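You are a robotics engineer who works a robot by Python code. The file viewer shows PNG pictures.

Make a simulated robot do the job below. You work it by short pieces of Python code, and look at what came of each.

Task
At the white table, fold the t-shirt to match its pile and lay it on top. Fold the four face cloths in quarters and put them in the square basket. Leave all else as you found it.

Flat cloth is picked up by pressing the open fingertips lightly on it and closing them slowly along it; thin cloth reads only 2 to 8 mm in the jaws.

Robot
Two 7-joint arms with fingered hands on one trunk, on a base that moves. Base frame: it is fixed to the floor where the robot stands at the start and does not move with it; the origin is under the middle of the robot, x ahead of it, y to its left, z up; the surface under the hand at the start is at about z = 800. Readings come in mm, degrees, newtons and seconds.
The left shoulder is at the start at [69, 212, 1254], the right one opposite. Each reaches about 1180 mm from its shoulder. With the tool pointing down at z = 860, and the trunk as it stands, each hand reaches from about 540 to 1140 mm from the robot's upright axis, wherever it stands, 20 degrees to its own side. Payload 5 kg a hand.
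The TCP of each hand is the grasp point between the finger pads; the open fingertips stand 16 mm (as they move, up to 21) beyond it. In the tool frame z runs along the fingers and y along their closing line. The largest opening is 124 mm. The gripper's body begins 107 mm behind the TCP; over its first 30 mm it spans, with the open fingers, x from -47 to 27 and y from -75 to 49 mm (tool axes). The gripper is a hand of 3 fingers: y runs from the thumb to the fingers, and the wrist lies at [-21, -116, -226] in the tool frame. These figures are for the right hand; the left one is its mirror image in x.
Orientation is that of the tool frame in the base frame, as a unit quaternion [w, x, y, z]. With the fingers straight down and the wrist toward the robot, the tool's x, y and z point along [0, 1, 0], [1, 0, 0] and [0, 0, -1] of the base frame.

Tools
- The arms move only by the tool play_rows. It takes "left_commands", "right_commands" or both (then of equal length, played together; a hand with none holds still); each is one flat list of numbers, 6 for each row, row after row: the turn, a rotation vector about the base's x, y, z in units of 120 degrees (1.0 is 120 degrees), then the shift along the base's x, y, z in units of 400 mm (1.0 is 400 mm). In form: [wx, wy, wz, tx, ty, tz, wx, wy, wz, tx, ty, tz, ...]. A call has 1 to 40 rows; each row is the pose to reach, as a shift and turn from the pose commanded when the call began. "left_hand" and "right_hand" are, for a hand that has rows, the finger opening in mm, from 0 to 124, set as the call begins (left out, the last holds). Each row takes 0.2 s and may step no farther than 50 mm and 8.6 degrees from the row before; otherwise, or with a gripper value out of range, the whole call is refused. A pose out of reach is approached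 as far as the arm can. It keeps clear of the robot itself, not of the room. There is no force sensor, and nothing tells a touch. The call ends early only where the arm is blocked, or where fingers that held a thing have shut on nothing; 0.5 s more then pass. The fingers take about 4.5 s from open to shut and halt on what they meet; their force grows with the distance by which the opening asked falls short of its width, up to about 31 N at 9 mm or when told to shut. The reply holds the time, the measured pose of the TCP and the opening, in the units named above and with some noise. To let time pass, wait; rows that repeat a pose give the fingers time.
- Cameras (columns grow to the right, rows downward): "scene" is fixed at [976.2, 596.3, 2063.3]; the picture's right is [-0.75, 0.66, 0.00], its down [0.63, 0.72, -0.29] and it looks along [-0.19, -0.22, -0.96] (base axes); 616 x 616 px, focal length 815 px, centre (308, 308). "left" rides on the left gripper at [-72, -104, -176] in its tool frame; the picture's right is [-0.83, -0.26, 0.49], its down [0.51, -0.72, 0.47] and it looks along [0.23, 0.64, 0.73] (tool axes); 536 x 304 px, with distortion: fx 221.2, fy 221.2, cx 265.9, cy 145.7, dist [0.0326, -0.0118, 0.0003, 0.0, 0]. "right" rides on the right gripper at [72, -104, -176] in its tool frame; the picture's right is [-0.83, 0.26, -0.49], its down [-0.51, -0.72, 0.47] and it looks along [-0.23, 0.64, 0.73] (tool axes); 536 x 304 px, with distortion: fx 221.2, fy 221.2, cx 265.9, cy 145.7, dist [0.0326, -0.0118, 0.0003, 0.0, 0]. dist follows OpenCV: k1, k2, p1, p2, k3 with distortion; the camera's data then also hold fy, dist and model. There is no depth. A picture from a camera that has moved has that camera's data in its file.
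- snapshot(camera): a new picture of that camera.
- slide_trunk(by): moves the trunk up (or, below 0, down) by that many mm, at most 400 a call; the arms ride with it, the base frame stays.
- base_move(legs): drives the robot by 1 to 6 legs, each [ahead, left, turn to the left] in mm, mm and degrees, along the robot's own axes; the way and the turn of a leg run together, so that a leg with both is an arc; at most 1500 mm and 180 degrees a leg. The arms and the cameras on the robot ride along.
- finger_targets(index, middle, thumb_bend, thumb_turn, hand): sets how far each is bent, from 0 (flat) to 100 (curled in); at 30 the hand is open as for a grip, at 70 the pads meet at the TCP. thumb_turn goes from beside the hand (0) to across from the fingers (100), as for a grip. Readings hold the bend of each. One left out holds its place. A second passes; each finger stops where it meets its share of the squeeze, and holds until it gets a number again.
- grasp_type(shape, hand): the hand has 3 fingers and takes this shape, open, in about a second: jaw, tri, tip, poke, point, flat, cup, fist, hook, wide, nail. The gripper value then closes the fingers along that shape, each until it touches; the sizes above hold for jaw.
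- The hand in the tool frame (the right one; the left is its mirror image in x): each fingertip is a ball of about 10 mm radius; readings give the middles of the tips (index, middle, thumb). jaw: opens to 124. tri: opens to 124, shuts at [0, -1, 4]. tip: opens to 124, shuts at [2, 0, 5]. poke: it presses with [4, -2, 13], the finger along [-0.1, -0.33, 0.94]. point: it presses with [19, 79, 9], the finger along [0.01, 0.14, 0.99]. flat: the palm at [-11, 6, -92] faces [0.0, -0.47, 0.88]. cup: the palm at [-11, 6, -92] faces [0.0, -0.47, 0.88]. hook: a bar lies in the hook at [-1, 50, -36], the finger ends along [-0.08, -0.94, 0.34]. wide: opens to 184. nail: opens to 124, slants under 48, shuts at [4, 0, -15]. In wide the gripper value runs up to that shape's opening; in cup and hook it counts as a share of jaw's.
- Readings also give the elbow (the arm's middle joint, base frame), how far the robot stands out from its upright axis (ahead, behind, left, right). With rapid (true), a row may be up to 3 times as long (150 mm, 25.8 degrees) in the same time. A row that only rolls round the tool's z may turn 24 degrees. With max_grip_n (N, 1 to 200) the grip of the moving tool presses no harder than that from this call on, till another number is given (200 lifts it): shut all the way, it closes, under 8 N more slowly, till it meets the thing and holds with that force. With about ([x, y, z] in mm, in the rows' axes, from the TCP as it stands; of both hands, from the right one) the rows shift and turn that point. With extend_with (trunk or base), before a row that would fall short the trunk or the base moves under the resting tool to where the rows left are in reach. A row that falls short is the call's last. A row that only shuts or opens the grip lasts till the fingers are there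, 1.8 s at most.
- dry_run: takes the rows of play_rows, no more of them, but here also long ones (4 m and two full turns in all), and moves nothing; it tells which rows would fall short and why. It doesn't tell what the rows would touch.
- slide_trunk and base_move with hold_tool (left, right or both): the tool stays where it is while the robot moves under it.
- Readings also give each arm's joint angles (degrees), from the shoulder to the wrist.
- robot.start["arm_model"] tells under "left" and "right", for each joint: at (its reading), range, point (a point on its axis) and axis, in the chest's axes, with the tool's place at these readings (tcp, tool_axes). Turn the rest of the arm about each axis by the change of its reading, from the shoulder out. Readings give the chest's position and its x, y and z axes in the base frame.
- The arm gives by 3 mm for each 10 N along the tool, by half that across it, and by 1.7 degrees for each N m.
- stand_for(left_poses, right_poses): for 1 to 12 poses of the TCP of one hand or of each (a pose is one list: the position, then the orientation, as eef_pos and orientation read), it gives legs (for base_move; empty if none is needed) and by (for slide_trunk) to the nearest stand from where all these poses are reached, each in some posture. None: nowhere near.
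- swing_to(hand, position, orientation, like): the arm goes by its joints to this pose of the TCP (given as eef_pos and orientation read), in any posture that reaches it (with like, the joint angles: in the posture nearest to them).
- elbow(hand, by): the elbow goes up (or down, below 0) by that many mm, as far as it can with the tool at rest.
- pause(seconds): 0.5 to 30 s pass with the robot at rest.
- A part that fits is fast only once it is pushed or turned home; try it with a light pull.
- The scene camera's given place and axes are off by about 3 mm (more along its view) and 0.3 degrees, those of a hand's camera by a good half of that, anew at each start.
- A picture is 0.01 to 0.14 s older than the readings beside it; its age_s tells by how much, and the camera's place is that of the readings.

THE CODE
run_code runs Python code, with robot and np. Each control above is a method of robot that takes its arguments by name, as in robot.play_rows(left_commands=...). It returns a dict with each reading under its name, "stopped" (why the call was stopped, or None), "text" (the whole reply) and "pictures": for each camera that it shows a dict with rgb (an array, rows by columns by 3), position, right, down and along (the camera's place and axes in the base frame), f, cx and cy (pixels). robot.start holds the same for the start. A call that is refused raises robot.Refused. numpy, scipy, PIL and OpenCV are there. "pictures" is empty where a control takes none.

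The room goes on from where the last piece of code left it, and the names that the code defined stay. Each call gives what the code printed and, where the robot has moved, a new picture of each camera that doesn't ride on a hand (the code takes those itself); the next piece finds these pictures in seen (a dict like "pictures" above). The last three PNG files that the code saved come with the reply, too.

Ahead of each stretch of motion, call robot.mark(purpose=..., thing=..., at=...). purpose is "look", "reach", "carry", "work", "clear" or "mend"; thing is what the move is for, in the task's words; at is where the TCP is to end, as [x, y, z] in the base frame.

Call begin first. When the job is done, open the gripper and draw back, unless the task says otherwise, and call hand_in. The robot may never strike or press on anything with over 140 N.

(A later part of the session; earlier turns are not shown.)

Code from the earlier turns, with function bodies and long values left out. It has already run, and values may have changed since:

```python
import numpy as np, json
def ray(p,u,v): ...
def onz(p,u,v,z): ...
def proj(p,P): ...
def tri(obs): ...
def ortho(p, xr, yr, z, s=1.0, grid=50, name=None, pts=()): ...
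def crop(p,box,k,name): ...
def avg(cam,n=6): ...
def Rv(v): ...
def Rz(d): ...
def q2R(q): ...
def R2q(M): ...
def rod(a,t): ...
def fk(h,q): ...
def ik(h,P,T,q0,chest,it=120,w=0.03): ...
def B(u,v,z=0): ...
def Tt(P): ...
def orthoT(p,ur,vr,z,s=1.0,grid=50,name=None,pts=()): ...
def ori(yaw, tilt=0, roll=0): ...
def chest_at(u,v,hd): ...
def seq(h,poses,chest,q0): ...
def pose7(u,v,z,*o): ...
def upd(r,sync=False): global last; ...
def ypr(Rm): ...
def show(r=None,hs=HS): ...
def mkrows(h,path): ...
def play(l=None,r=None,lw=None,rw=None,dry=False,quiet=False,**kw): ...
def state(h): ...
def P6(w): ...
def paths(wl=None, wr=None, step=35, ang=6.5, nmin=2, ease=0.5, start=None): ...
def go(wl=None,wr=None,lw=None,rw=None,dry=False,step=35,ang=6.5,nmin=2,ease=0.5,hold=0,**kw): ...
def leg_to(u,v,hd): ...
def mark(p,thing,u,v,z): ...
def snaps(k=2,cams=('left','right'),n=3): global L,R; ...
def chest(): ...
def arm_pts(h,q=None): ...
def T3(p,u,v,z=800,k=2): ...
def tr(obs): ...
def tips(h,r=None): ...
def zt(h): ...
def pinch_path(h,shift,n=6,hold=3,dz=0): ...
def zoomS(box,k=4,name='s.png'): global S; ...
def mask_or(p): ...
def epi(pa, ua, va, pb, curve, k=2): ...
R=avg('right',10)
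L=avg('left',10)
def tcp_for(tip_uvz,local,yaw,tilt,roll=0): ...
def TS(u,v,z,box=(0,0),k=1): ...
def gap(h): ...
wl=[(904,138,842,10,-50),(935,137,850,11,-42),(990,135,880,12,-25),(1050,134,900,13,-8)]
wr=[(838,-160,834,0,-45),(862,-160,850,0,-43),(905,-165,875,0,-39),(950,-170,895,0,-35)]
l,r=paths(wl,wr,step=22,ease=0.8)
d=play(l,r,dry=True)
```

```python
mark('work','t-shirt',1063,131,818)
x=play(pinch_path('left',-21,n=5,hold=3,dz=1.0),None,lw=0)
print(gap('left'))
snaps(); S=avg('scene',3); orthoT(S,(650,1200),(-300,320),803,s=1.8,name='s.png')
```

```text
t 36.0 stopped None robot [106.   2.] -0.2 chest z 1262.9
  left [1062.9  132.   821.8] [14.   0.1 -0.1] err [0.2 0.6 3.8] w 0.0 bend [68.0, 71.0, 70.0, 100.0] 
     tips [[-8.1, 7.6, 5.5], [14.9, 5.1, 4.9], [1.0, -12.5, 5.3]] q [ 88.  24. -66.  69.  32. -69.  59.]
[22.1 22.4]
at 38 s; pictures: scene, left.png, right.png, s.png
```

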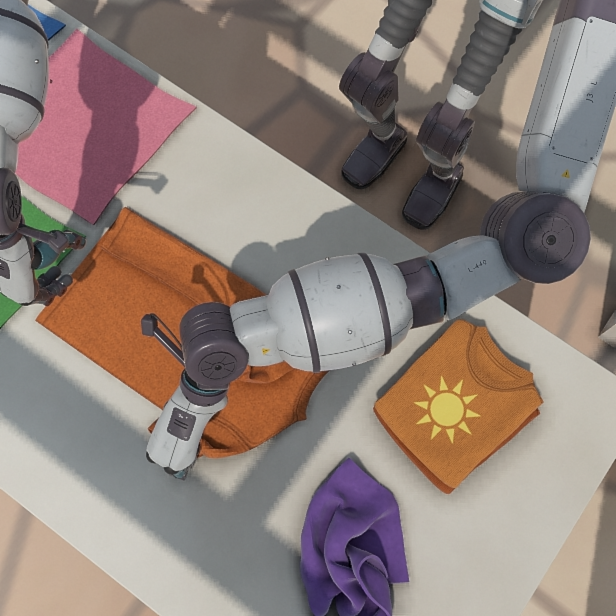

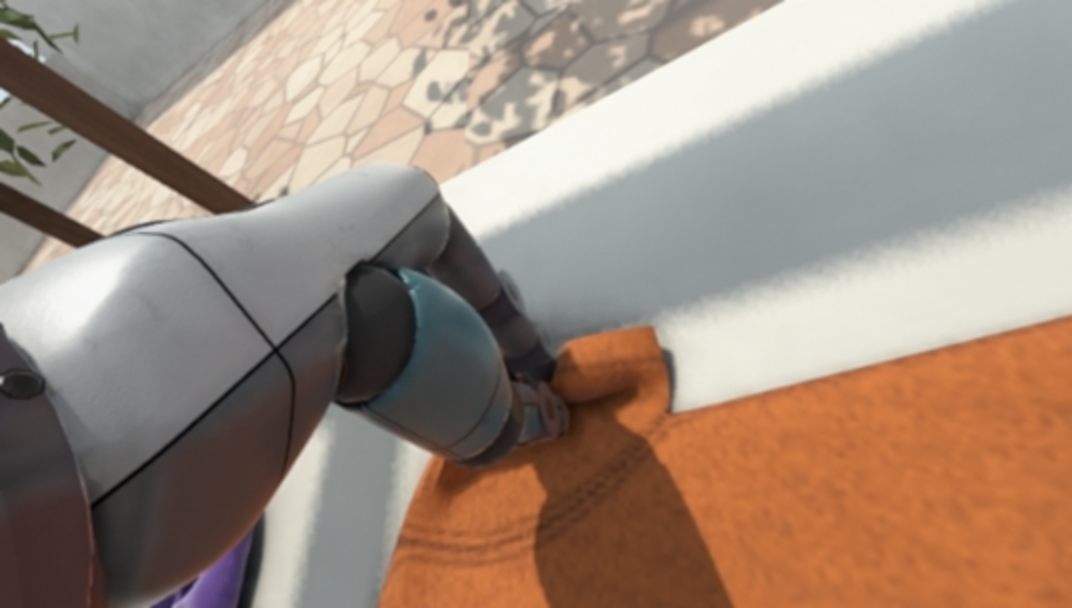

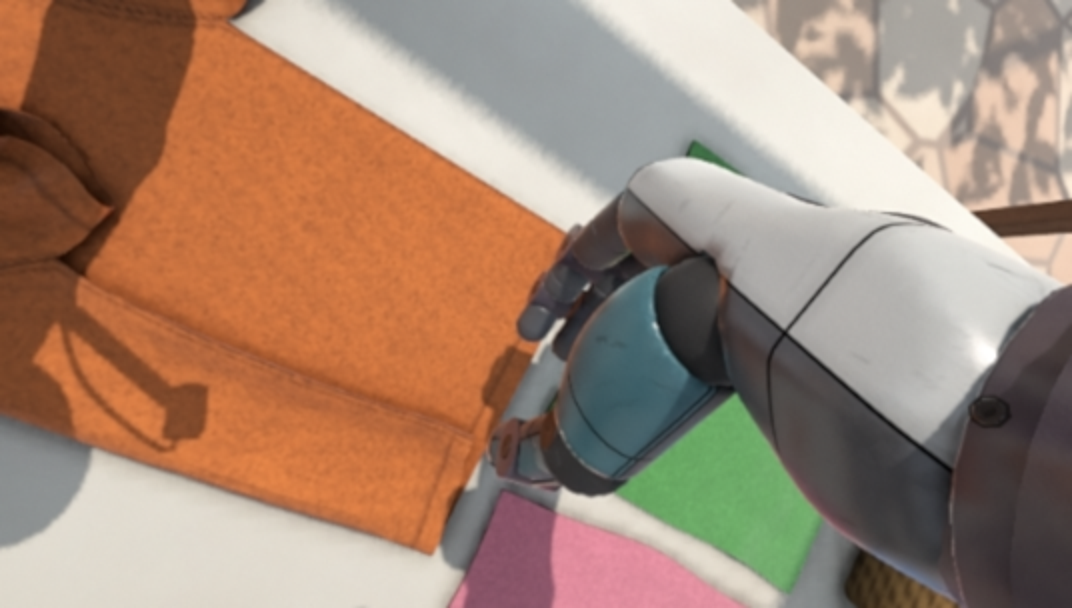

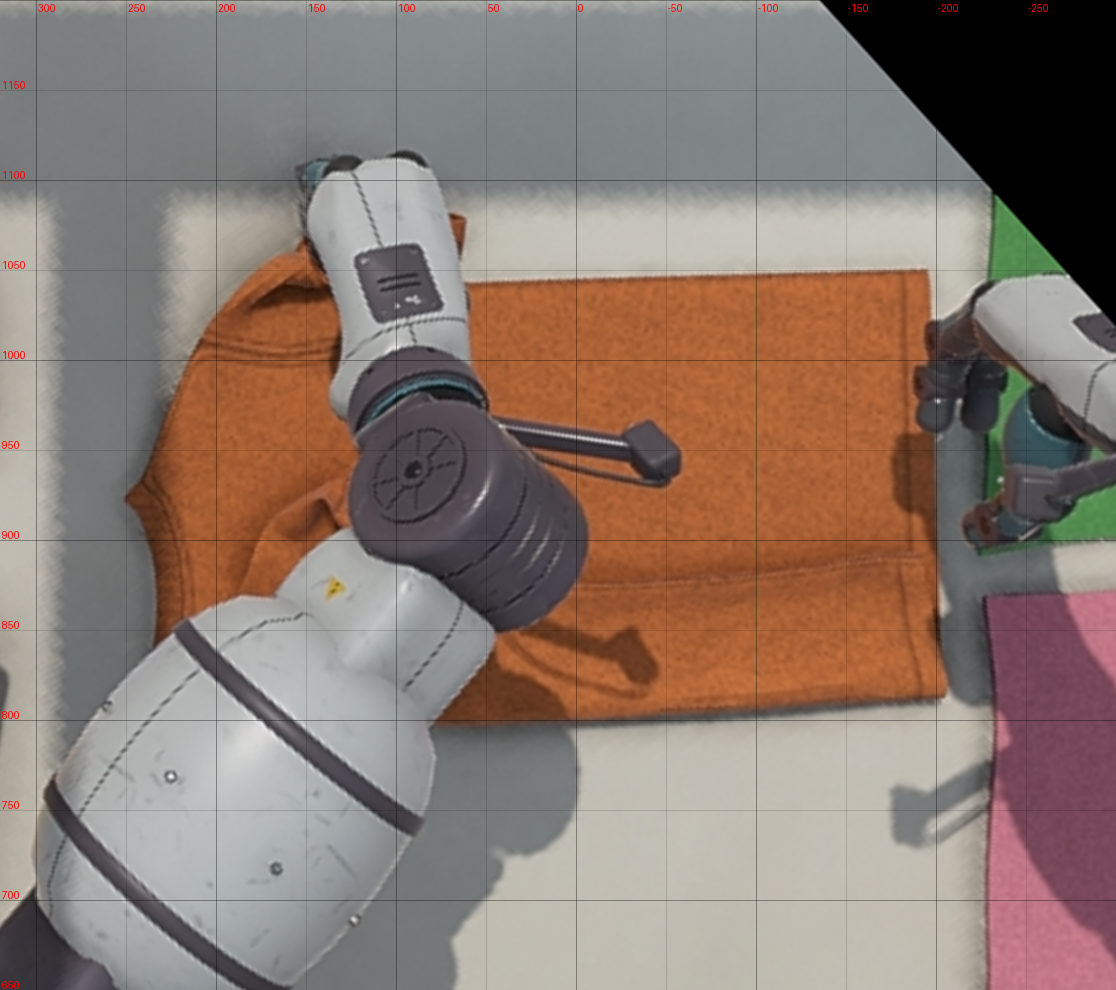

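```python
wl=[(1055,132,848,12,4),(1020,133,890,7,13),(978,134,915,2,22)]
wr=[(945,-150,893,0,-35),(935,-90,885,0,-35),(925,-40,878,0,-35)]
mark('work','t-shirt',978,134,915)
x=go(wl,wr,step=22,ang=5)
print(gap('left'))
mark('reach','t-shirt',1040,-10,835)
upd(robot.base_move(legs=[leg_to(220,0,0)],hold_tool='left'),True); show()
snaps(); S=avg('scene',3); orthoT(S,(650,1200),(-300,320),803,s=1.8,name='s.png')
```

```text
t 39.6 stopped None robot [106.   2.] -0.2 chest z 1262.4
  left [978.1 134.5 914.6] [ 2.  22.1 -0.1] err [ 0.1  0.5 -0.4] w 0.0 bend [68.0, 72.0, 70.0, 100.0] 
     tips [[-9.1, 5.4, 6.2], [15.3, 2.0, 2.5], [0.5, -12.6, 3.5]] q [ 84.  40. -68. 102.  13. -66.  68.]
  right [925.9 -39.2 878. ] [ -0.4 -35.3  -0.4] err [ 0.9  0.8 -0. ] w 43.7 bend [56.0, 56.0, 56.0, 100.0] 
     tips [[7.6, 31.3, 4.1], [-15.4, 31.2, 5.1], [0.2, -33.5, 4.0]] q [110.  21. -96.  67.  87. -79.  47.]
[20.6 20.8]
t 42.7 stopped None robot [222.   2.] 0.3 chest z 1262.0
  left [976.9 136.3 915.2] [ 2.2 22.1 -0.1] err [0. 0. 0.] w 0.0 bend [68.0, 72.0, 70.0, 100.0] 
     tips [[-9.1, 5.4, 6.2], [15.3, 2.0, 2.5], [0.5, -12.6, 3.5]] q [ 78.  47. -68. 119.   9. -75.  73.]
  right [1038.1  -36.4  879. ] [  0.  -35.1  -0.3] err [0. 0. 0.] w 43.7 bend [56.0, 56.0, 56.0, 100.0] 
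     tips [[7.6, 31.3, 4.1], [-15.4, 31.2, 5.1], [0.2, -33.5, 4.0]] q [110.  21. -96.  67.  87. -80.  47.]
at 43 s; pictures: scene, left.png, right.png, s.png
```

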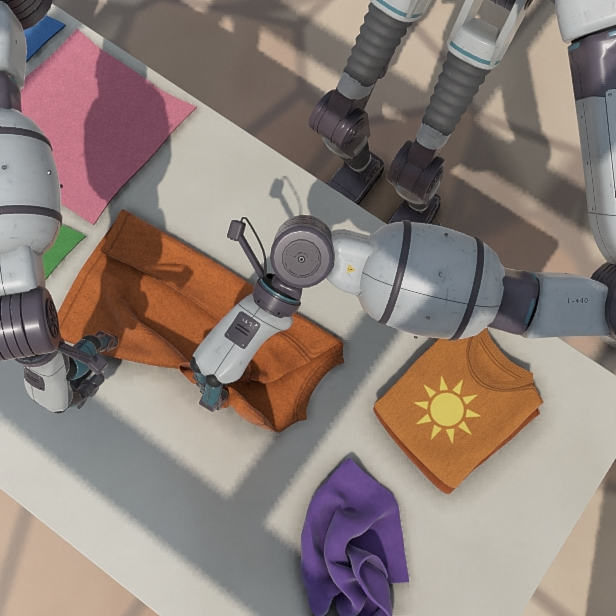

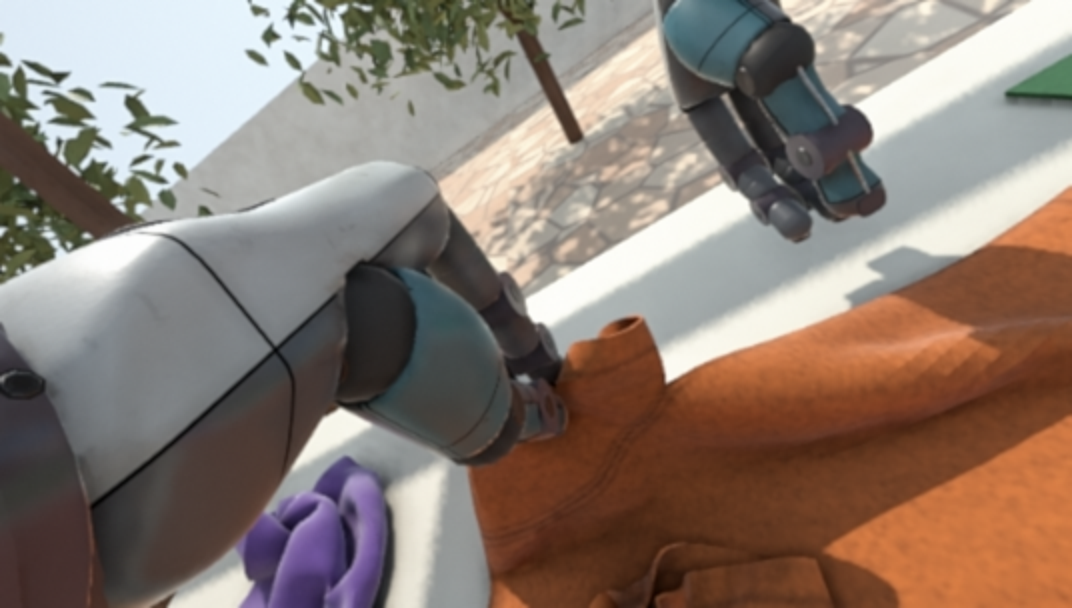

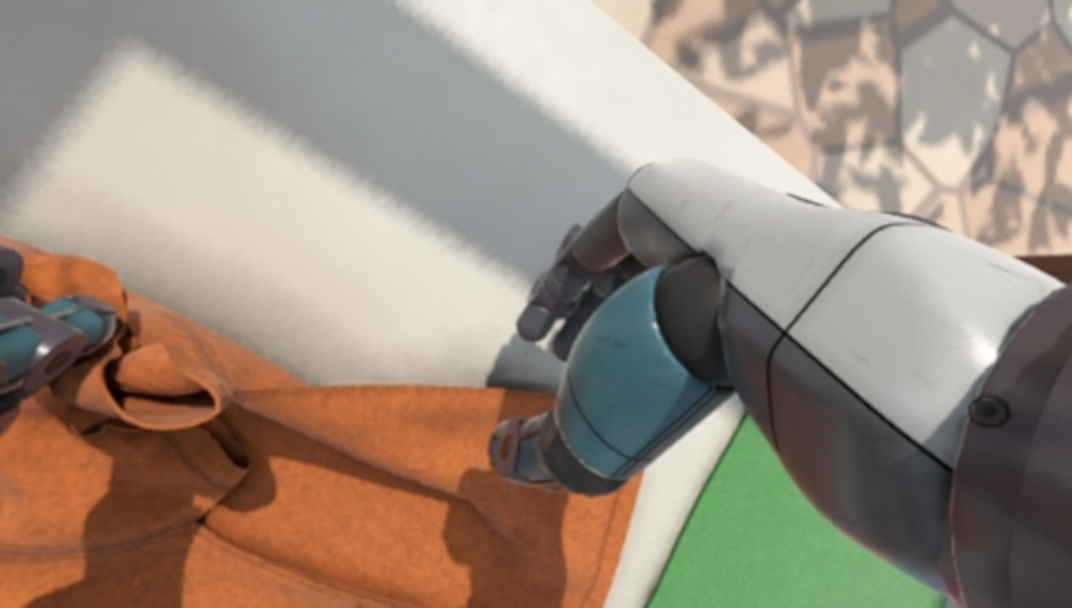

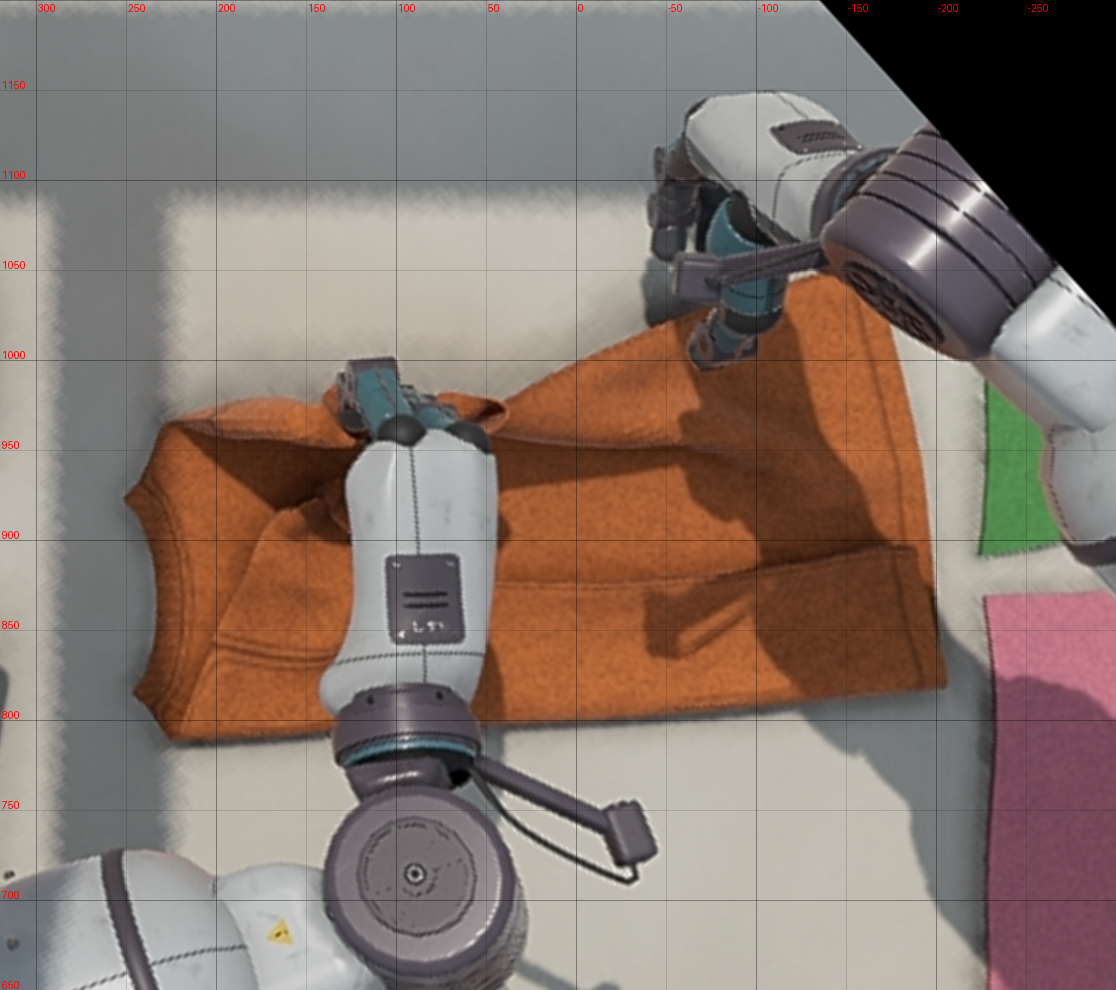

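```python
cr=[(232,392),(300,387),(350,385),(420,386),(490,388),(558,392),(640,400)]
for u,v in [(668,384),(705,362),(760,343),(830,317),(900,288),(970,254),(1020,223),(1070,186)]:
    print((u,v),epi(L,u,v,R,cr),T3(L,u,v,803))
for u,v in [(130,292),(230,345),(310,385),(420,386),(558,392),(640,475),(606,606)]: print(T3(R,u,v,800))
orthoT(R,(800,1200),(-300,200),801,s=2,name='a.png')
```

```text
(668, 384) (array([977.,  81., 878.]), np.float64(17.0)) [1050.8   91.7  803. ]
(705, 362) (array([983.,  61., 874.]), np.float64(0.3)) [1054.7   62.4  803. ]
(760, 343) (array([995.,  33., 858.]), np.float64(0.4)) [1049.2   25.9  803. ]
(830, 317) (array([1009.,   -5.,  840.]), np.float64(0.2)) [1044.4  -16.4  803. ]
(900, 288) (array([1024.,  -46.,  822.]), np.float64(0.4)) [1042.2  -55.7  803. ]
(970, 254) (array([1039.,  -91.,  808.]), np.float64(0.3)) [1043.6  -94.2  803. ]
(1020, 223) (array([1052., -126.,  800.]), np.float64(0.3)) [1048.9 -123.9  803. ]
(1070, 186) (array([1055., -154.,  806.]), np.float64(23.0)) [1058.1 -156.9  803. ]
[971.4 156.5 800. ]
[968.9 102.6 800. ]
[967.9  55.4 800. ]
[ 9.959e+02 -2.000e-01  8.000e+02]
[1034.1  -82.7  800. ]
[1011.5 -168.2  800. ]
[ 921.6 -192.   800. ]
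at 43 s; pictures: a.png
```

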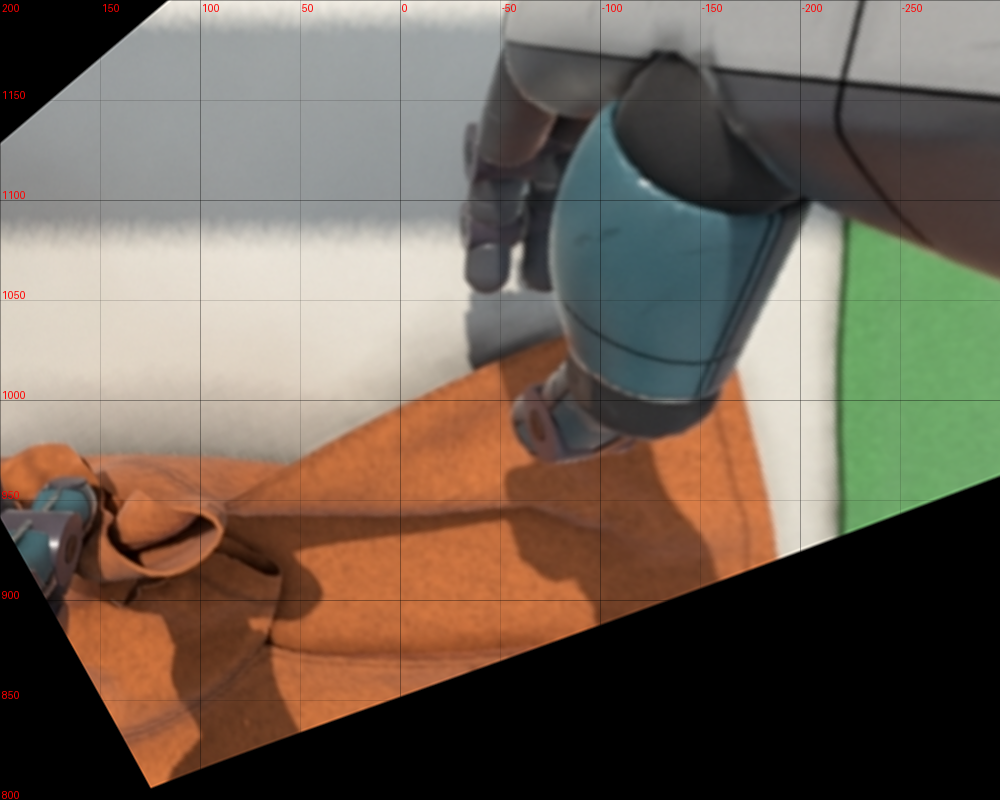

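```python
FB=(-4,31.5,4.6)
wr=[tcp_for((1054,-18,826),FB,4,-35),tcp_for((1035,-6,812),FB,8,-35),tcp_for((1002,-10,811),FB,12,-35),tcp_for((1003,-50,811),FB,14,-35),tcp_for((1016,-95,811),FB,14,-35),tcp_for((1027,-138,811),FB,12,-35)]
mark('reach','t-shirt',*wr[-1][:3])
d=go(None,wr,step=17,ease=0.3,dry=True)
x=go(None,wr,step=17,ease=0.3)
print([Tt(t).round(1) for t in tips('right')])
snaps(); S=avg('scene',3); orthoT(S,(650,1200),(-300,320),803,s=1.8,name='s.png')
```

```text
every row is in reach
right fingertips at the last pose, as now bent (base frame): [[1027.0, 98.0, 811.0], [1038.0, 78.0, 810.0], [984.0, 70.0, 848.0]]
t 46.2 stopped None robot [223.   2.] 0.3 chest z 1262.2
  right [1003.9 -139.5  832.6] [ 12.  -35.2   0.1] err [ 0.4 -0.6 -0.2] w 43.7 bend [56.0, 56.0, 56.0, 100.0] 
     tips [[7.6, 31.3, 4.1], [-15.4, 31.2, 5.1], [0.2, -33.5, 4.0]] q [108.  32. -98.  75.  85. -75.  33.]
[array([1025. , -127.2,  811.2]), array([1029.2, -149.9,  810.4]), array([ 974.8, -145.5,  848.6])]
at 46 s; pictures: scene, left.png, right.png, s.png
```

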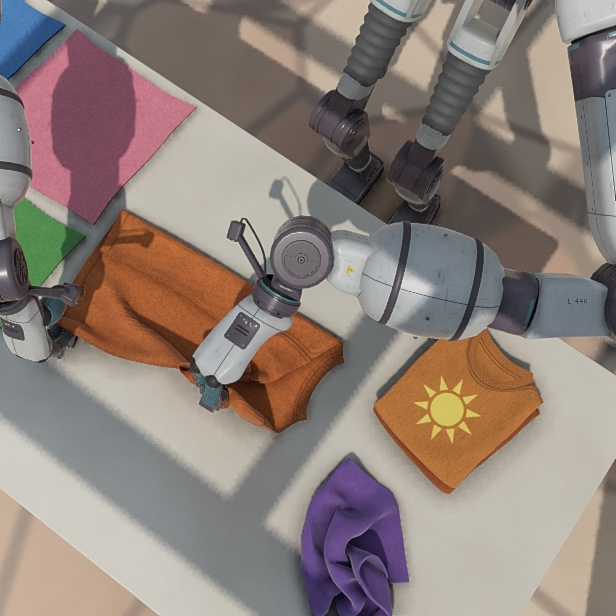

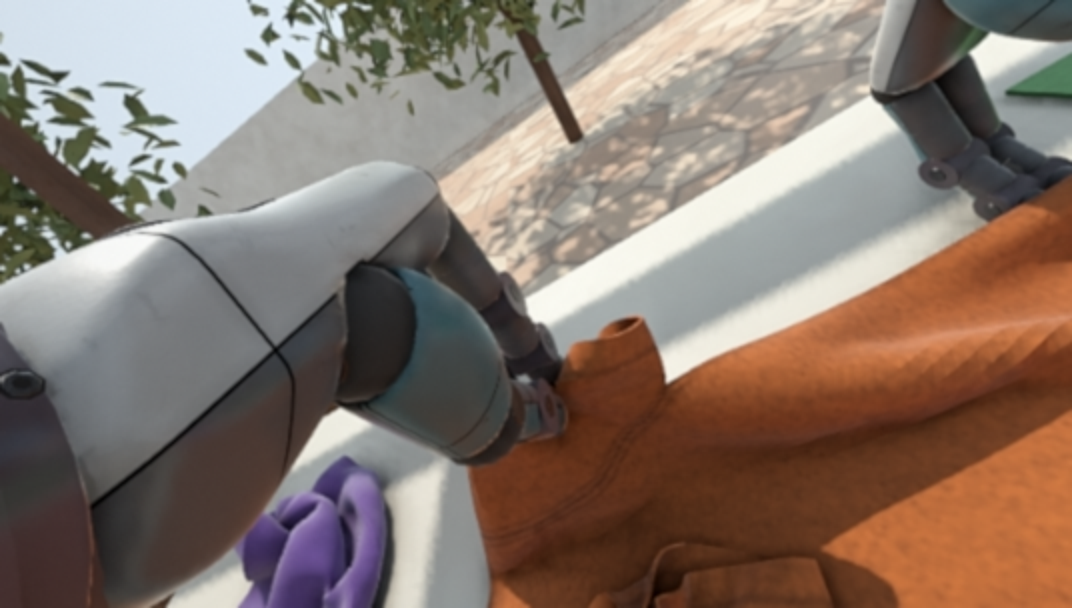

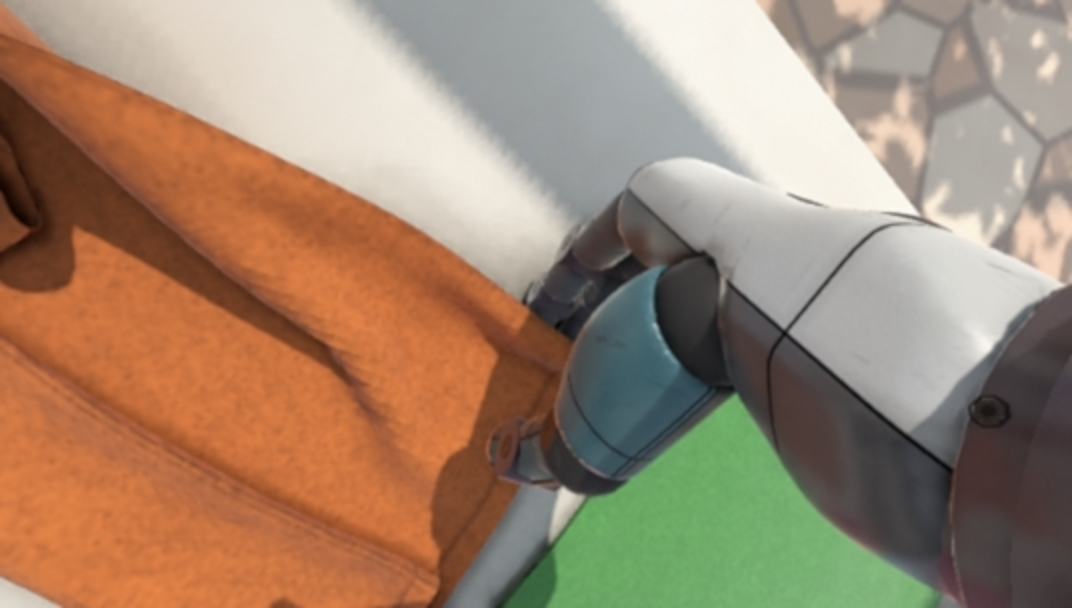

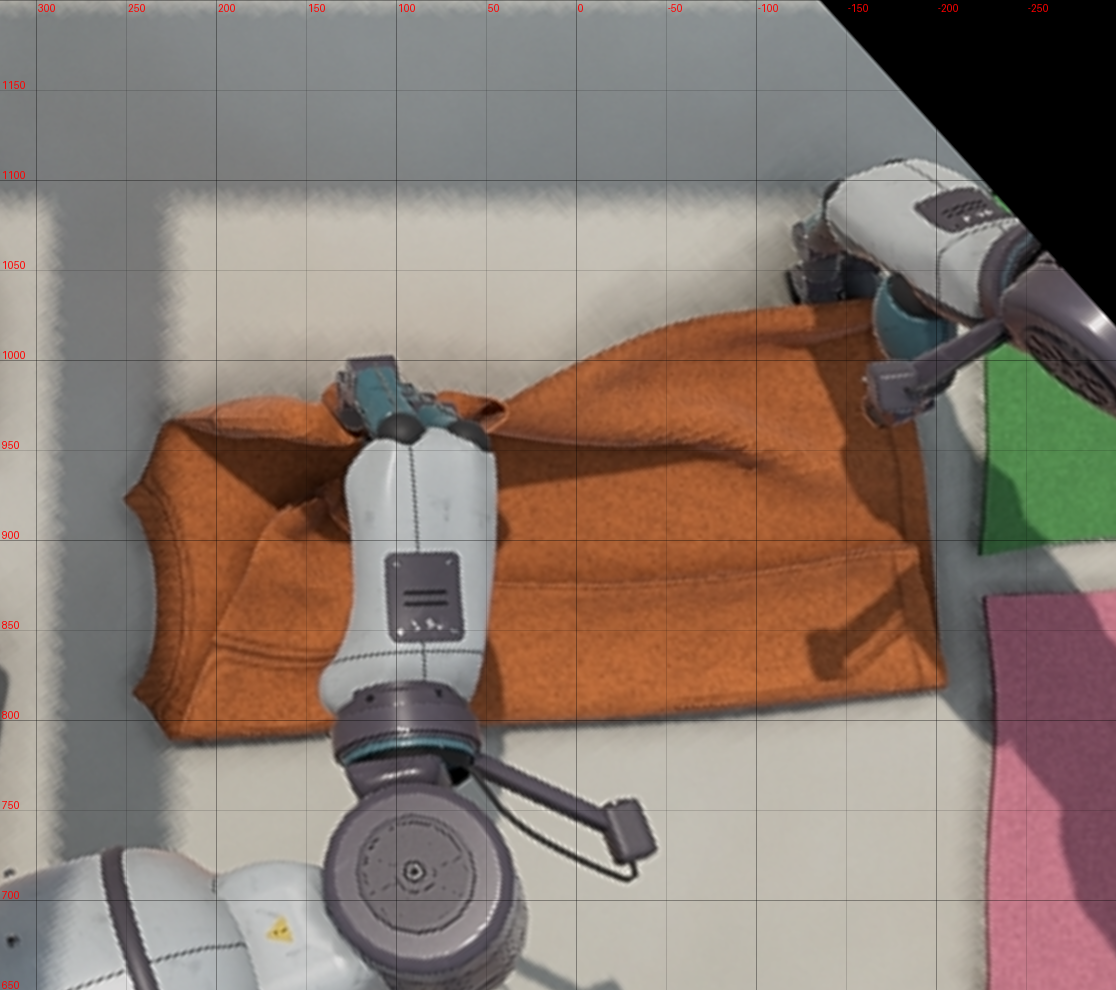

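```python
s=state('right')
w=[list(s+np.array([2,1,-2,0,0,0])),list(s+np.array([4,2,-4,0,0,0]))]
x=go(None,w,rw=0,nmin=3,hold=3)
print(gap('left'),gap('right'))
snaps(); S=avg('scene',3); orthoT(S,(650,1200),(-300,320),803,s=1.8,name='s.png')
```

```text
t 48.0 stopped None robot [223.   2.] 0.3 chest z 1262.2
  right [1008.  -136.6  828.8] [ 12.  -35.2   0.1] err [ 0.5  0.3 -0. ] w 0.0 bend [68.0, 70.0, 71.0, 100.0] 
     tips [[7.9, 11.5, 4.2], [-15.5, 8.9, 4.9], [-0.4, -11.2, 4.0]] q [107.  31. -97.  74.  85. -75.  33.]
[20.6 20.8] [24.2 25.2]
at 50 s; pictures: scene, left.png, right.png, s.png
```

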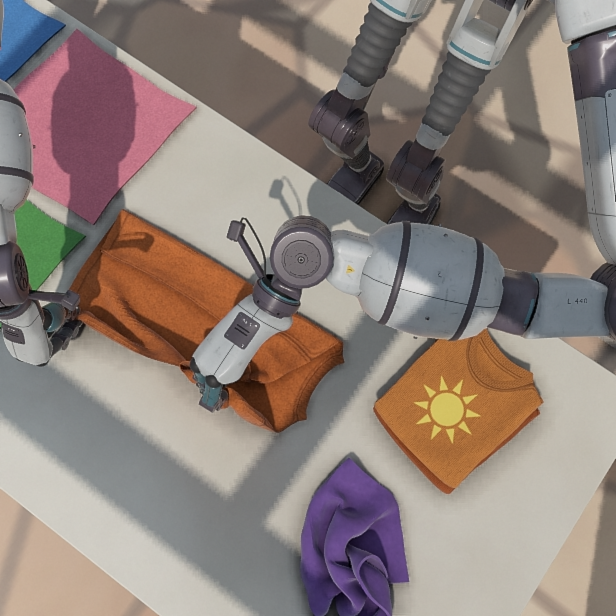

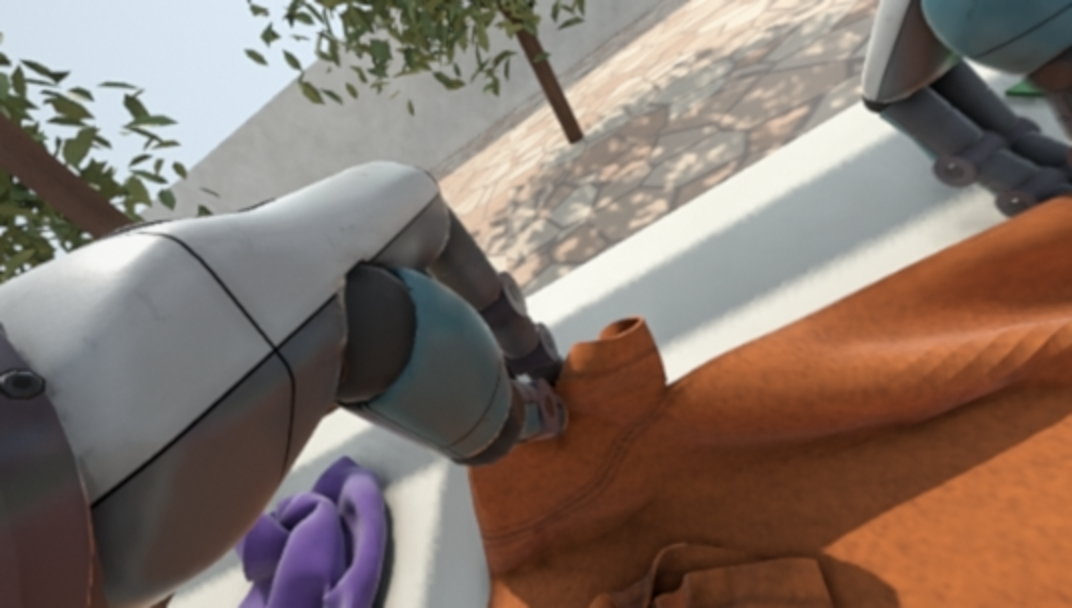

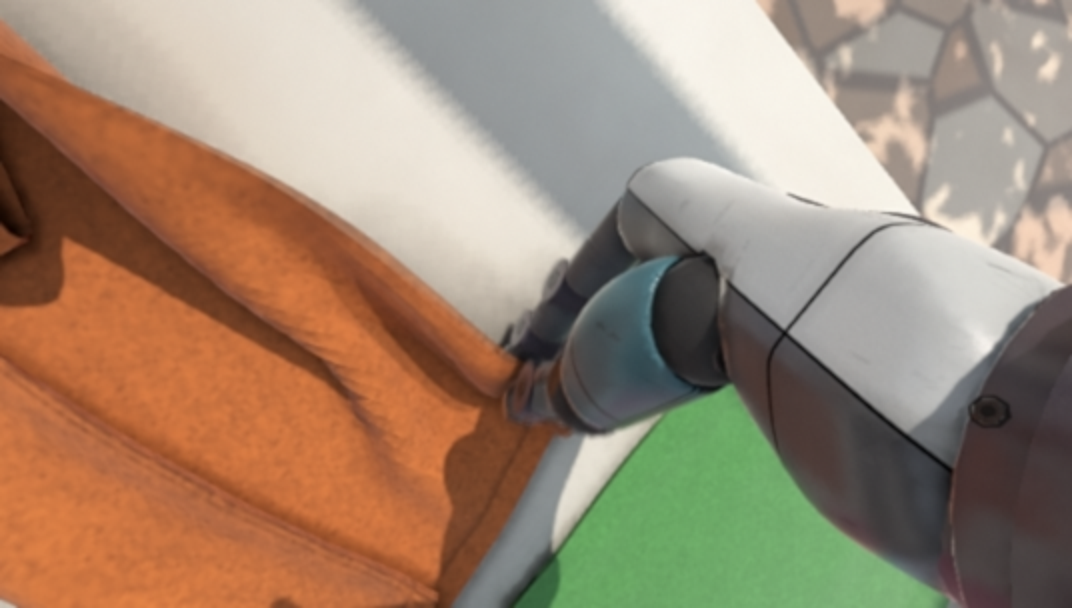

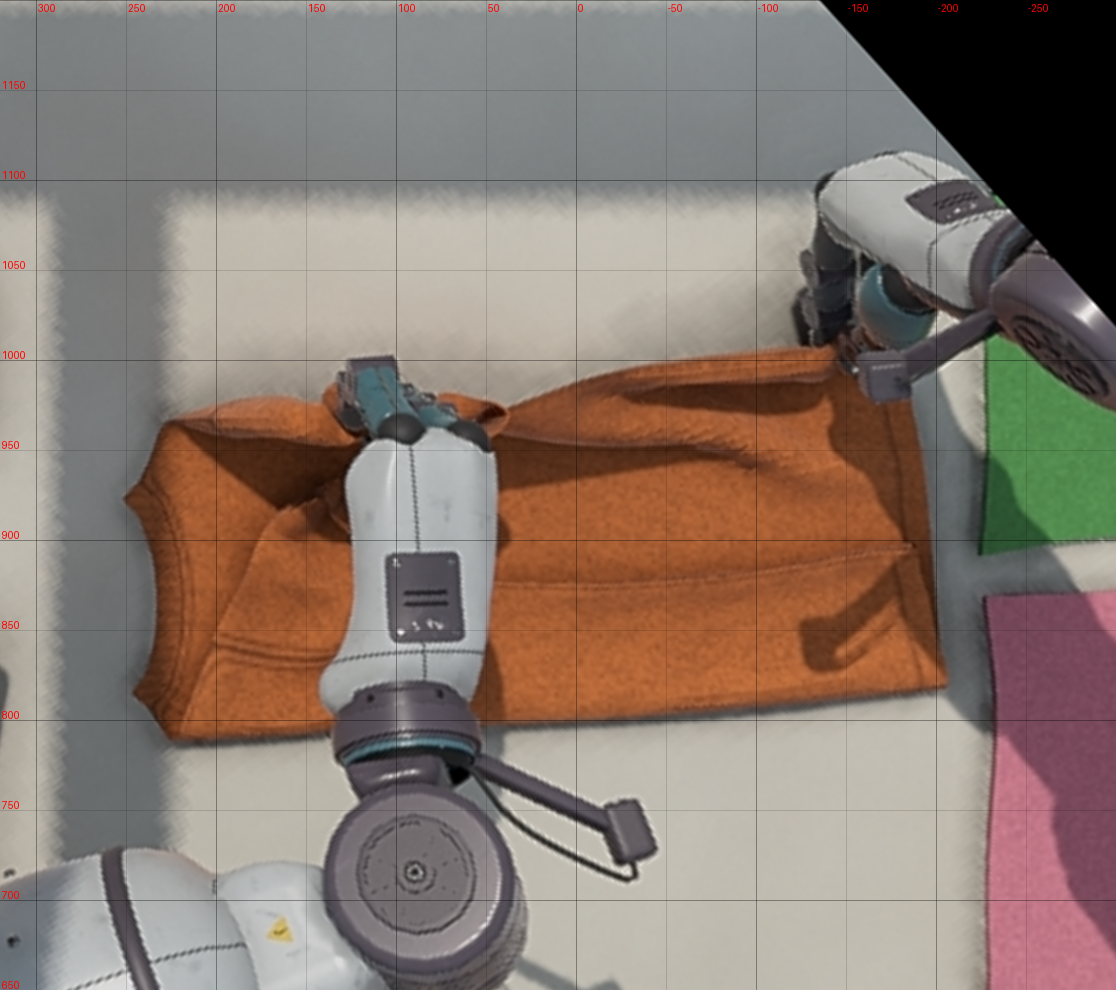

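```python
wl=[(970,136,915,1,24),(940,136,905,-2,30),(900,135,875,-6,37),(868,134,840,-10,43)]
wr=[(1005,-148,842,9,-15),(988,-158,851,6,8),(963,-163,843,4,29),(942,-163,828,3,45)]
mark('work','t-shirt',868,134,840)
d=go(wl,wr,dry=True,step=22)
if 'every row is in reach' in d['text']:
    x=go(wl,wr,step=22)
    print(gap('left'),gap('right'))
    snaps(); S=avg('scene',3); orthoT(S,(650,1200),(-300,320),806,s=1.8,name='s.png')
```

```text
every row is in reach
left fingertips at the last pose, as now bent (base frame): [[827.0, 310.0, 839.0], [822.0, 334.0, 839.0], [812.0, 319.0, 828.0]]
right fingertips at the last pose, as now bent (base frame): [[962.0, 55.0, 830.0], [966.0, 29.0, 826.0], [954.0, 43.0, 820.0]]
t 52.7 stopped None robot [223.   2.] 0.3 chest z 1262.7
  left [869.1 133.9 839.8] [-9.9 43.  -0.1] err [ 1.1 -0.1 -0.2] w 0.0 bend [68.0, 72.0, 70.0, 100.0] 
     tips [[-9.1, 5.4, 6.2], [15.3, 2.0, 2.5], [0.3, -12.3, 3.8]] q [ 58.  56. -73. 127. -37. -58.  93.]
  right [ 942.  -162.8  828.5] [ 3.1 44.5  0.1] err [-0.   0.2  0.5] w 0.0 bend [70.0, 71.0, 70.0, 100.0] 
     tips [[7.6, 6.9, 5.2], [-18.4, 2.8, 4.9], [-1.4, -6.5, 5.1]] q [ 81.  54. -96. 118. -35. -66. 107.]
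[20.2 20.8] [16.1 19.4]
at 54 s; pictures: scene, left.png, right.png, s.png
```

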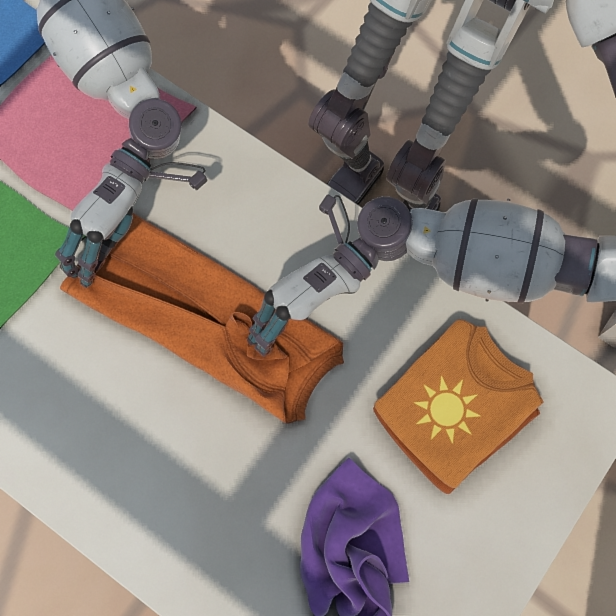

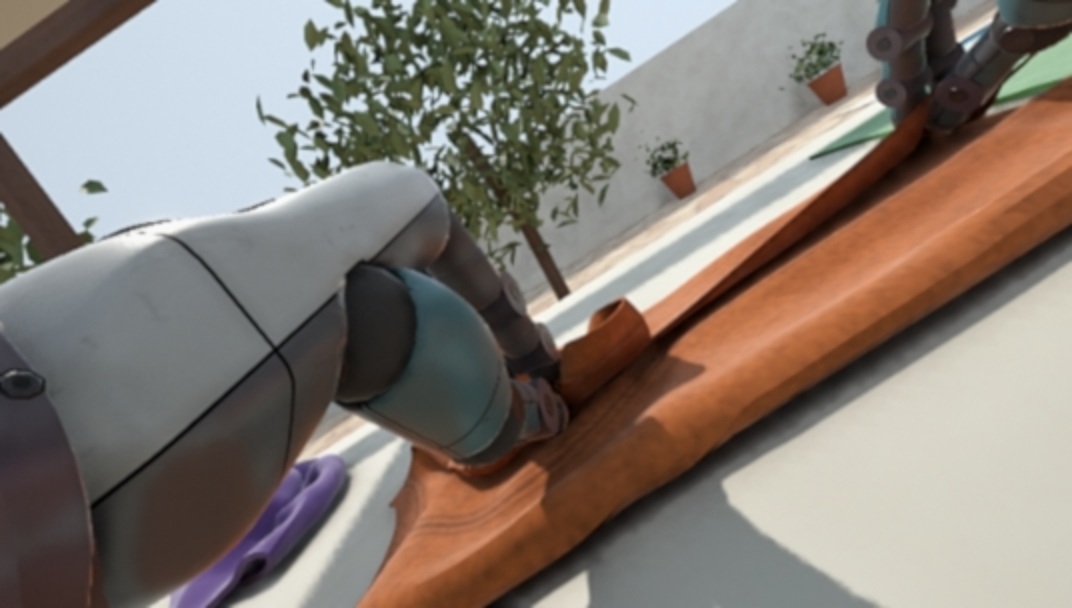

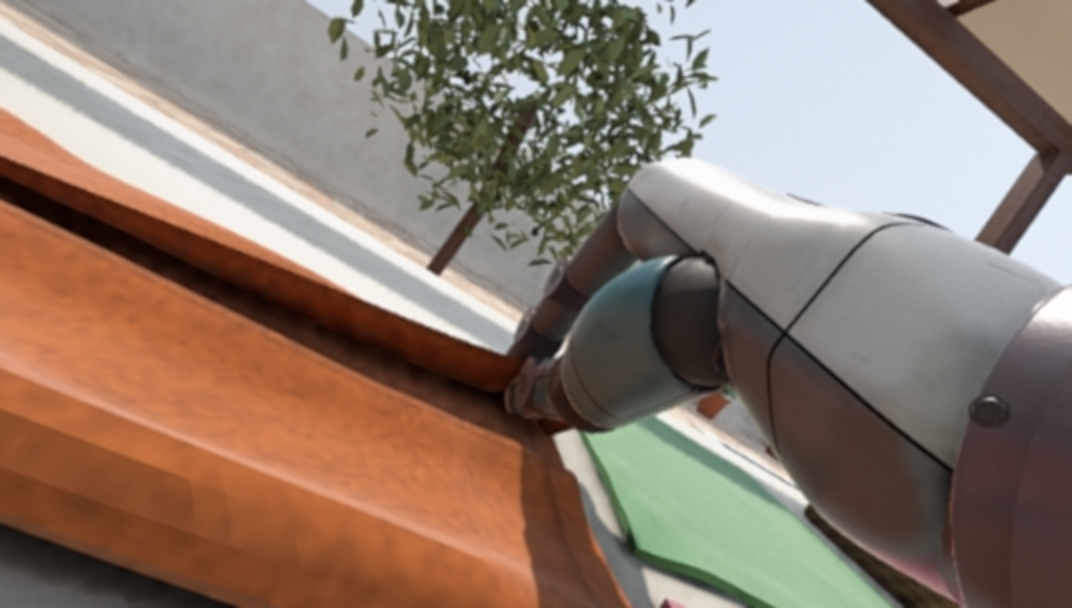

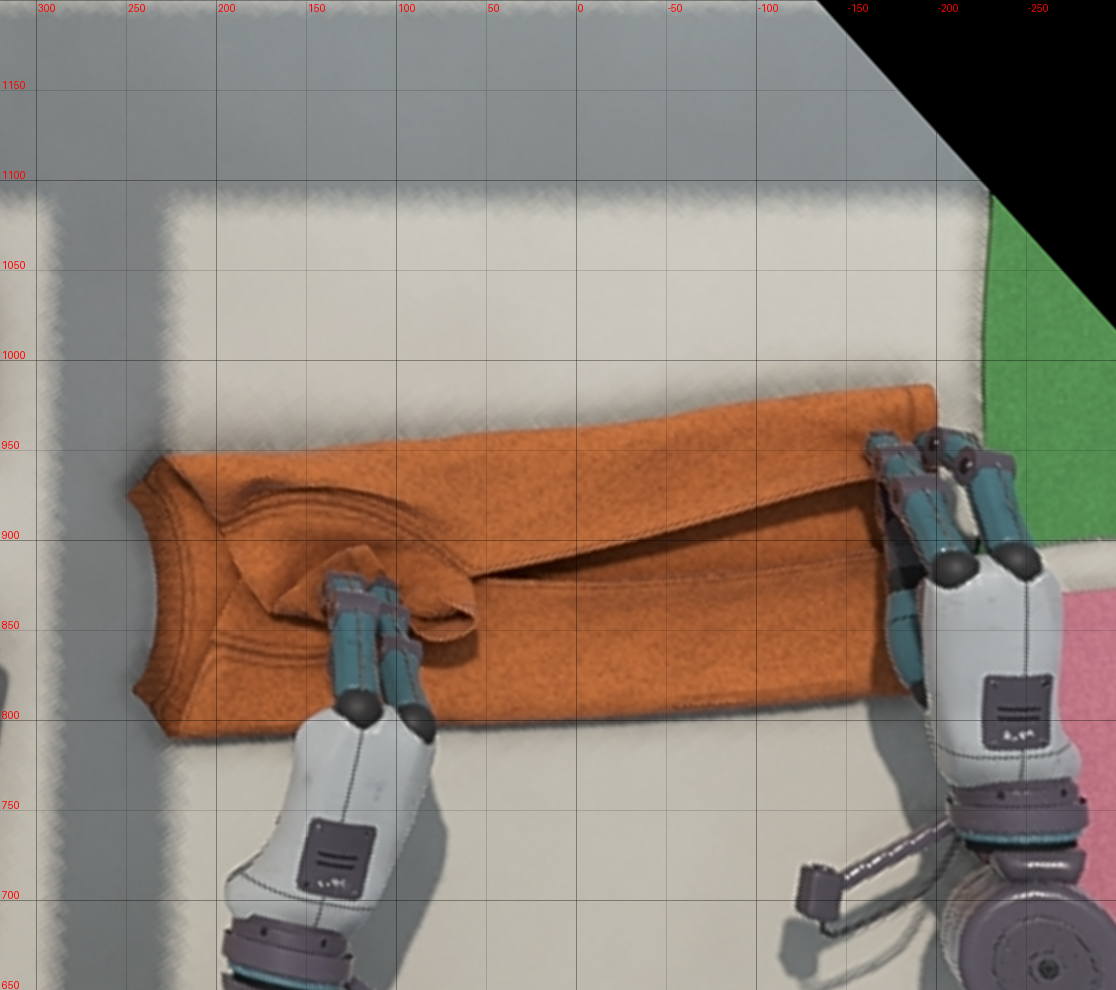

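```python
wl=[(893,135,862,-8,40),(925,135,884,-6,36),(922,135,868,-7,39),(903,134,842,-10,43)]
wr=[(945,-163,831,3,45),(950,-163,836,3,43),(949,-163,833,3,44),(945,-163,828,3,45)]
mark('work','t-shirt',903,134,842)
x=go(wl,wr,step=14)
print(gap('left'),gap('right'))
S=avg('scene',3); orthoT(S,(650,1200),(-300,320),806,s=1.8,name='s.png')
```

```text
t 56.7 stopped None robot [223.   2.] 0.3 chest z 1261.2
  left [903.9 133.9 841.6] [-10.3  43.    0.2] err [ 0.9 -0.1 -0.4] w 0.0 bend [68.0, 72.0, 70.0, 100.0] 
     tips [[-9.1, 5.4, 6.2], [15.3, 2.0, 2.5], [0.3, -12.3, 3.8]] q [ 60.  54. -72. 123. -34. -55.  92.]
  right [ 945.8 -163.2  827.7] [ 3.1 44.7 -0. ] err [ 0.8 -0.2 -0.3] w 0.0 bend [70.0, 71.0, 70.0, 100.0] 
     tips [[7.6, 6.9, 5.2], [-18.4, 2.8, 4.9], [-1.3, -6.9, 3.2]] q [ 81.  54. -96. 118. -35. -67. 108.]
[20.2 20.8] [16.5 19.7]
at 57 s; pictures: scene, s.png
```

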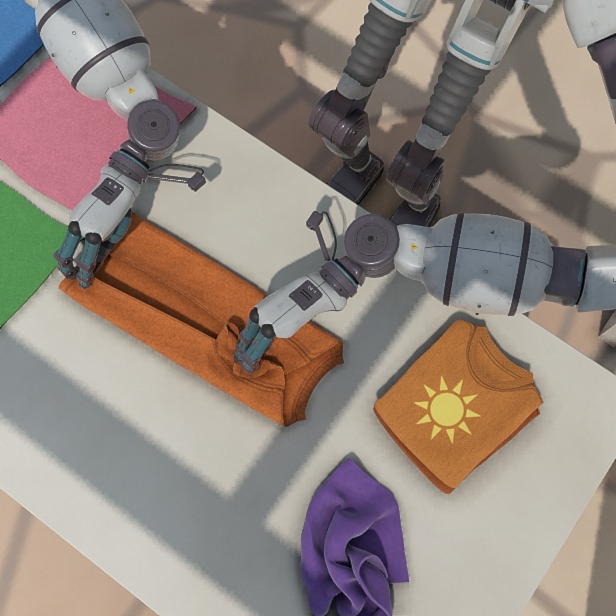

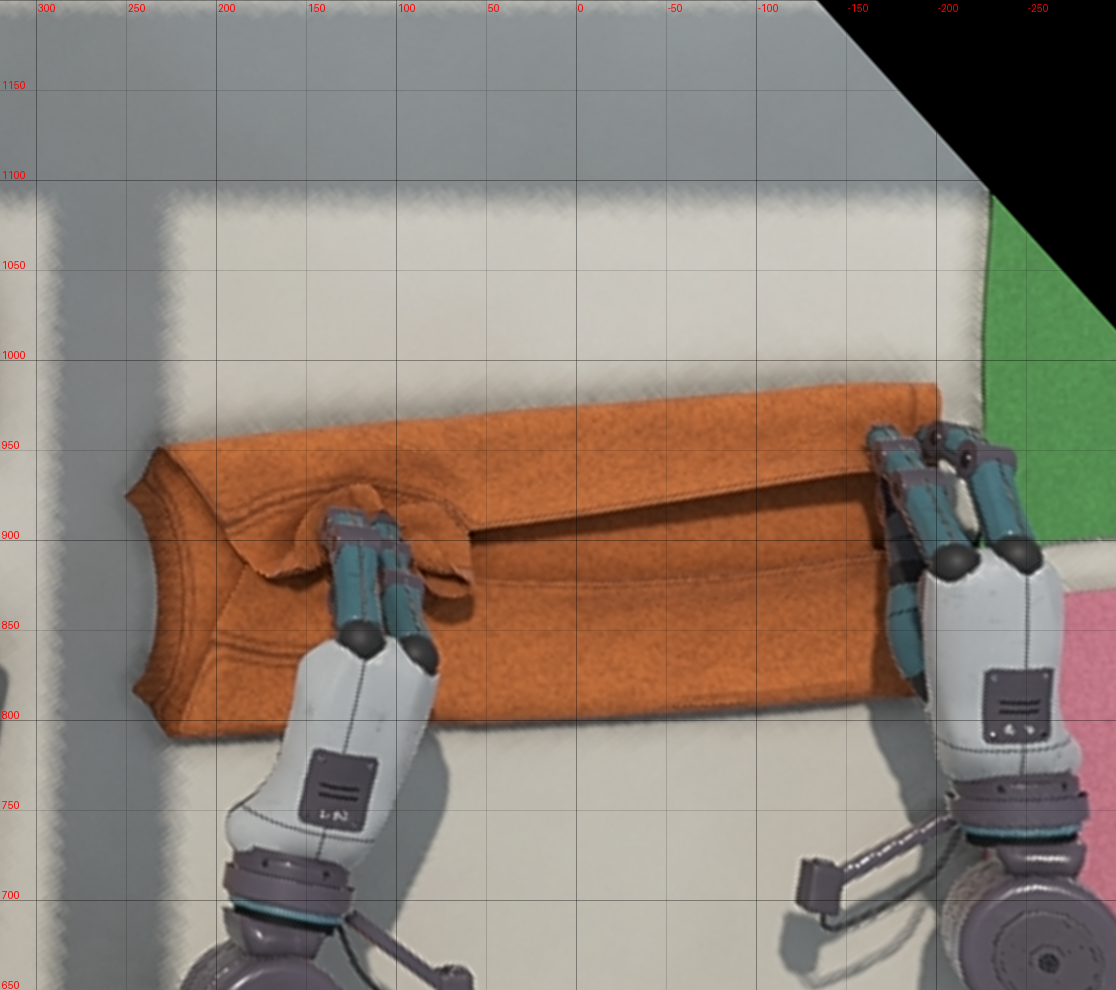

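```python
mark('clear','t-shirt',810,150,880)
l1,r1=paths([(903,134,846,-10,43)],[(944,-163,836,3,45)],nmin=3)
wl=[(880,136,842,-10,33),(845,140,836,-10,20),(815,144,838,-10,12),(790,165,880,-8,5)]
wr=[(925,-164,846,3,43),(895,-166,866,6,35),(870,-160,900,20,20),(865,-130,930,40,10)]
l2,r2=paths(wl,wr,step=20,start={'left':(903,134,846,-10,43,0),'right':(944,-163,836,3,45,0)})
x=play(l1+l2,r1+r2,lw=26,rw=30)
snaps(); S=avg('scene',3); orthoT(S,(650,1200),(-300,320),806,s=1.8,name='s.png')
```

```text
t 60.0 stopped None robot [223.   2.] 0.3 chest z 1261.5
  left [790.9 165.2 879.8] [-8.   5.   0.2] err [ 0.9  0.2 -0.2] w 26.5 bend [62.0, 61.0, 61.0, 100.0] 
     tips [[-8.9, 22.4, 4.8], [14.5, 23.0, 4.4], [0.3, -24.1, 3.0]] q [ 77.  61. -72. 138.  26. -75.  70.]
  right [ 866.1 -129.9  929.8] [40.2  9.8 -0.1] err [ 1.1  0.1 -0.2] w 29.8 bend [60.0, 60.0, 61.0, 100.0] 
     tips [[8.4, 25.0, 4.5], [-15.0, 24.8, 5.3], [0.4, -25.7, 3.6]] q [ 117.   62. -108.  125.   49.  -36.   44.]
at 60 s; pictures: scene, left.png, right.png, s.png
```

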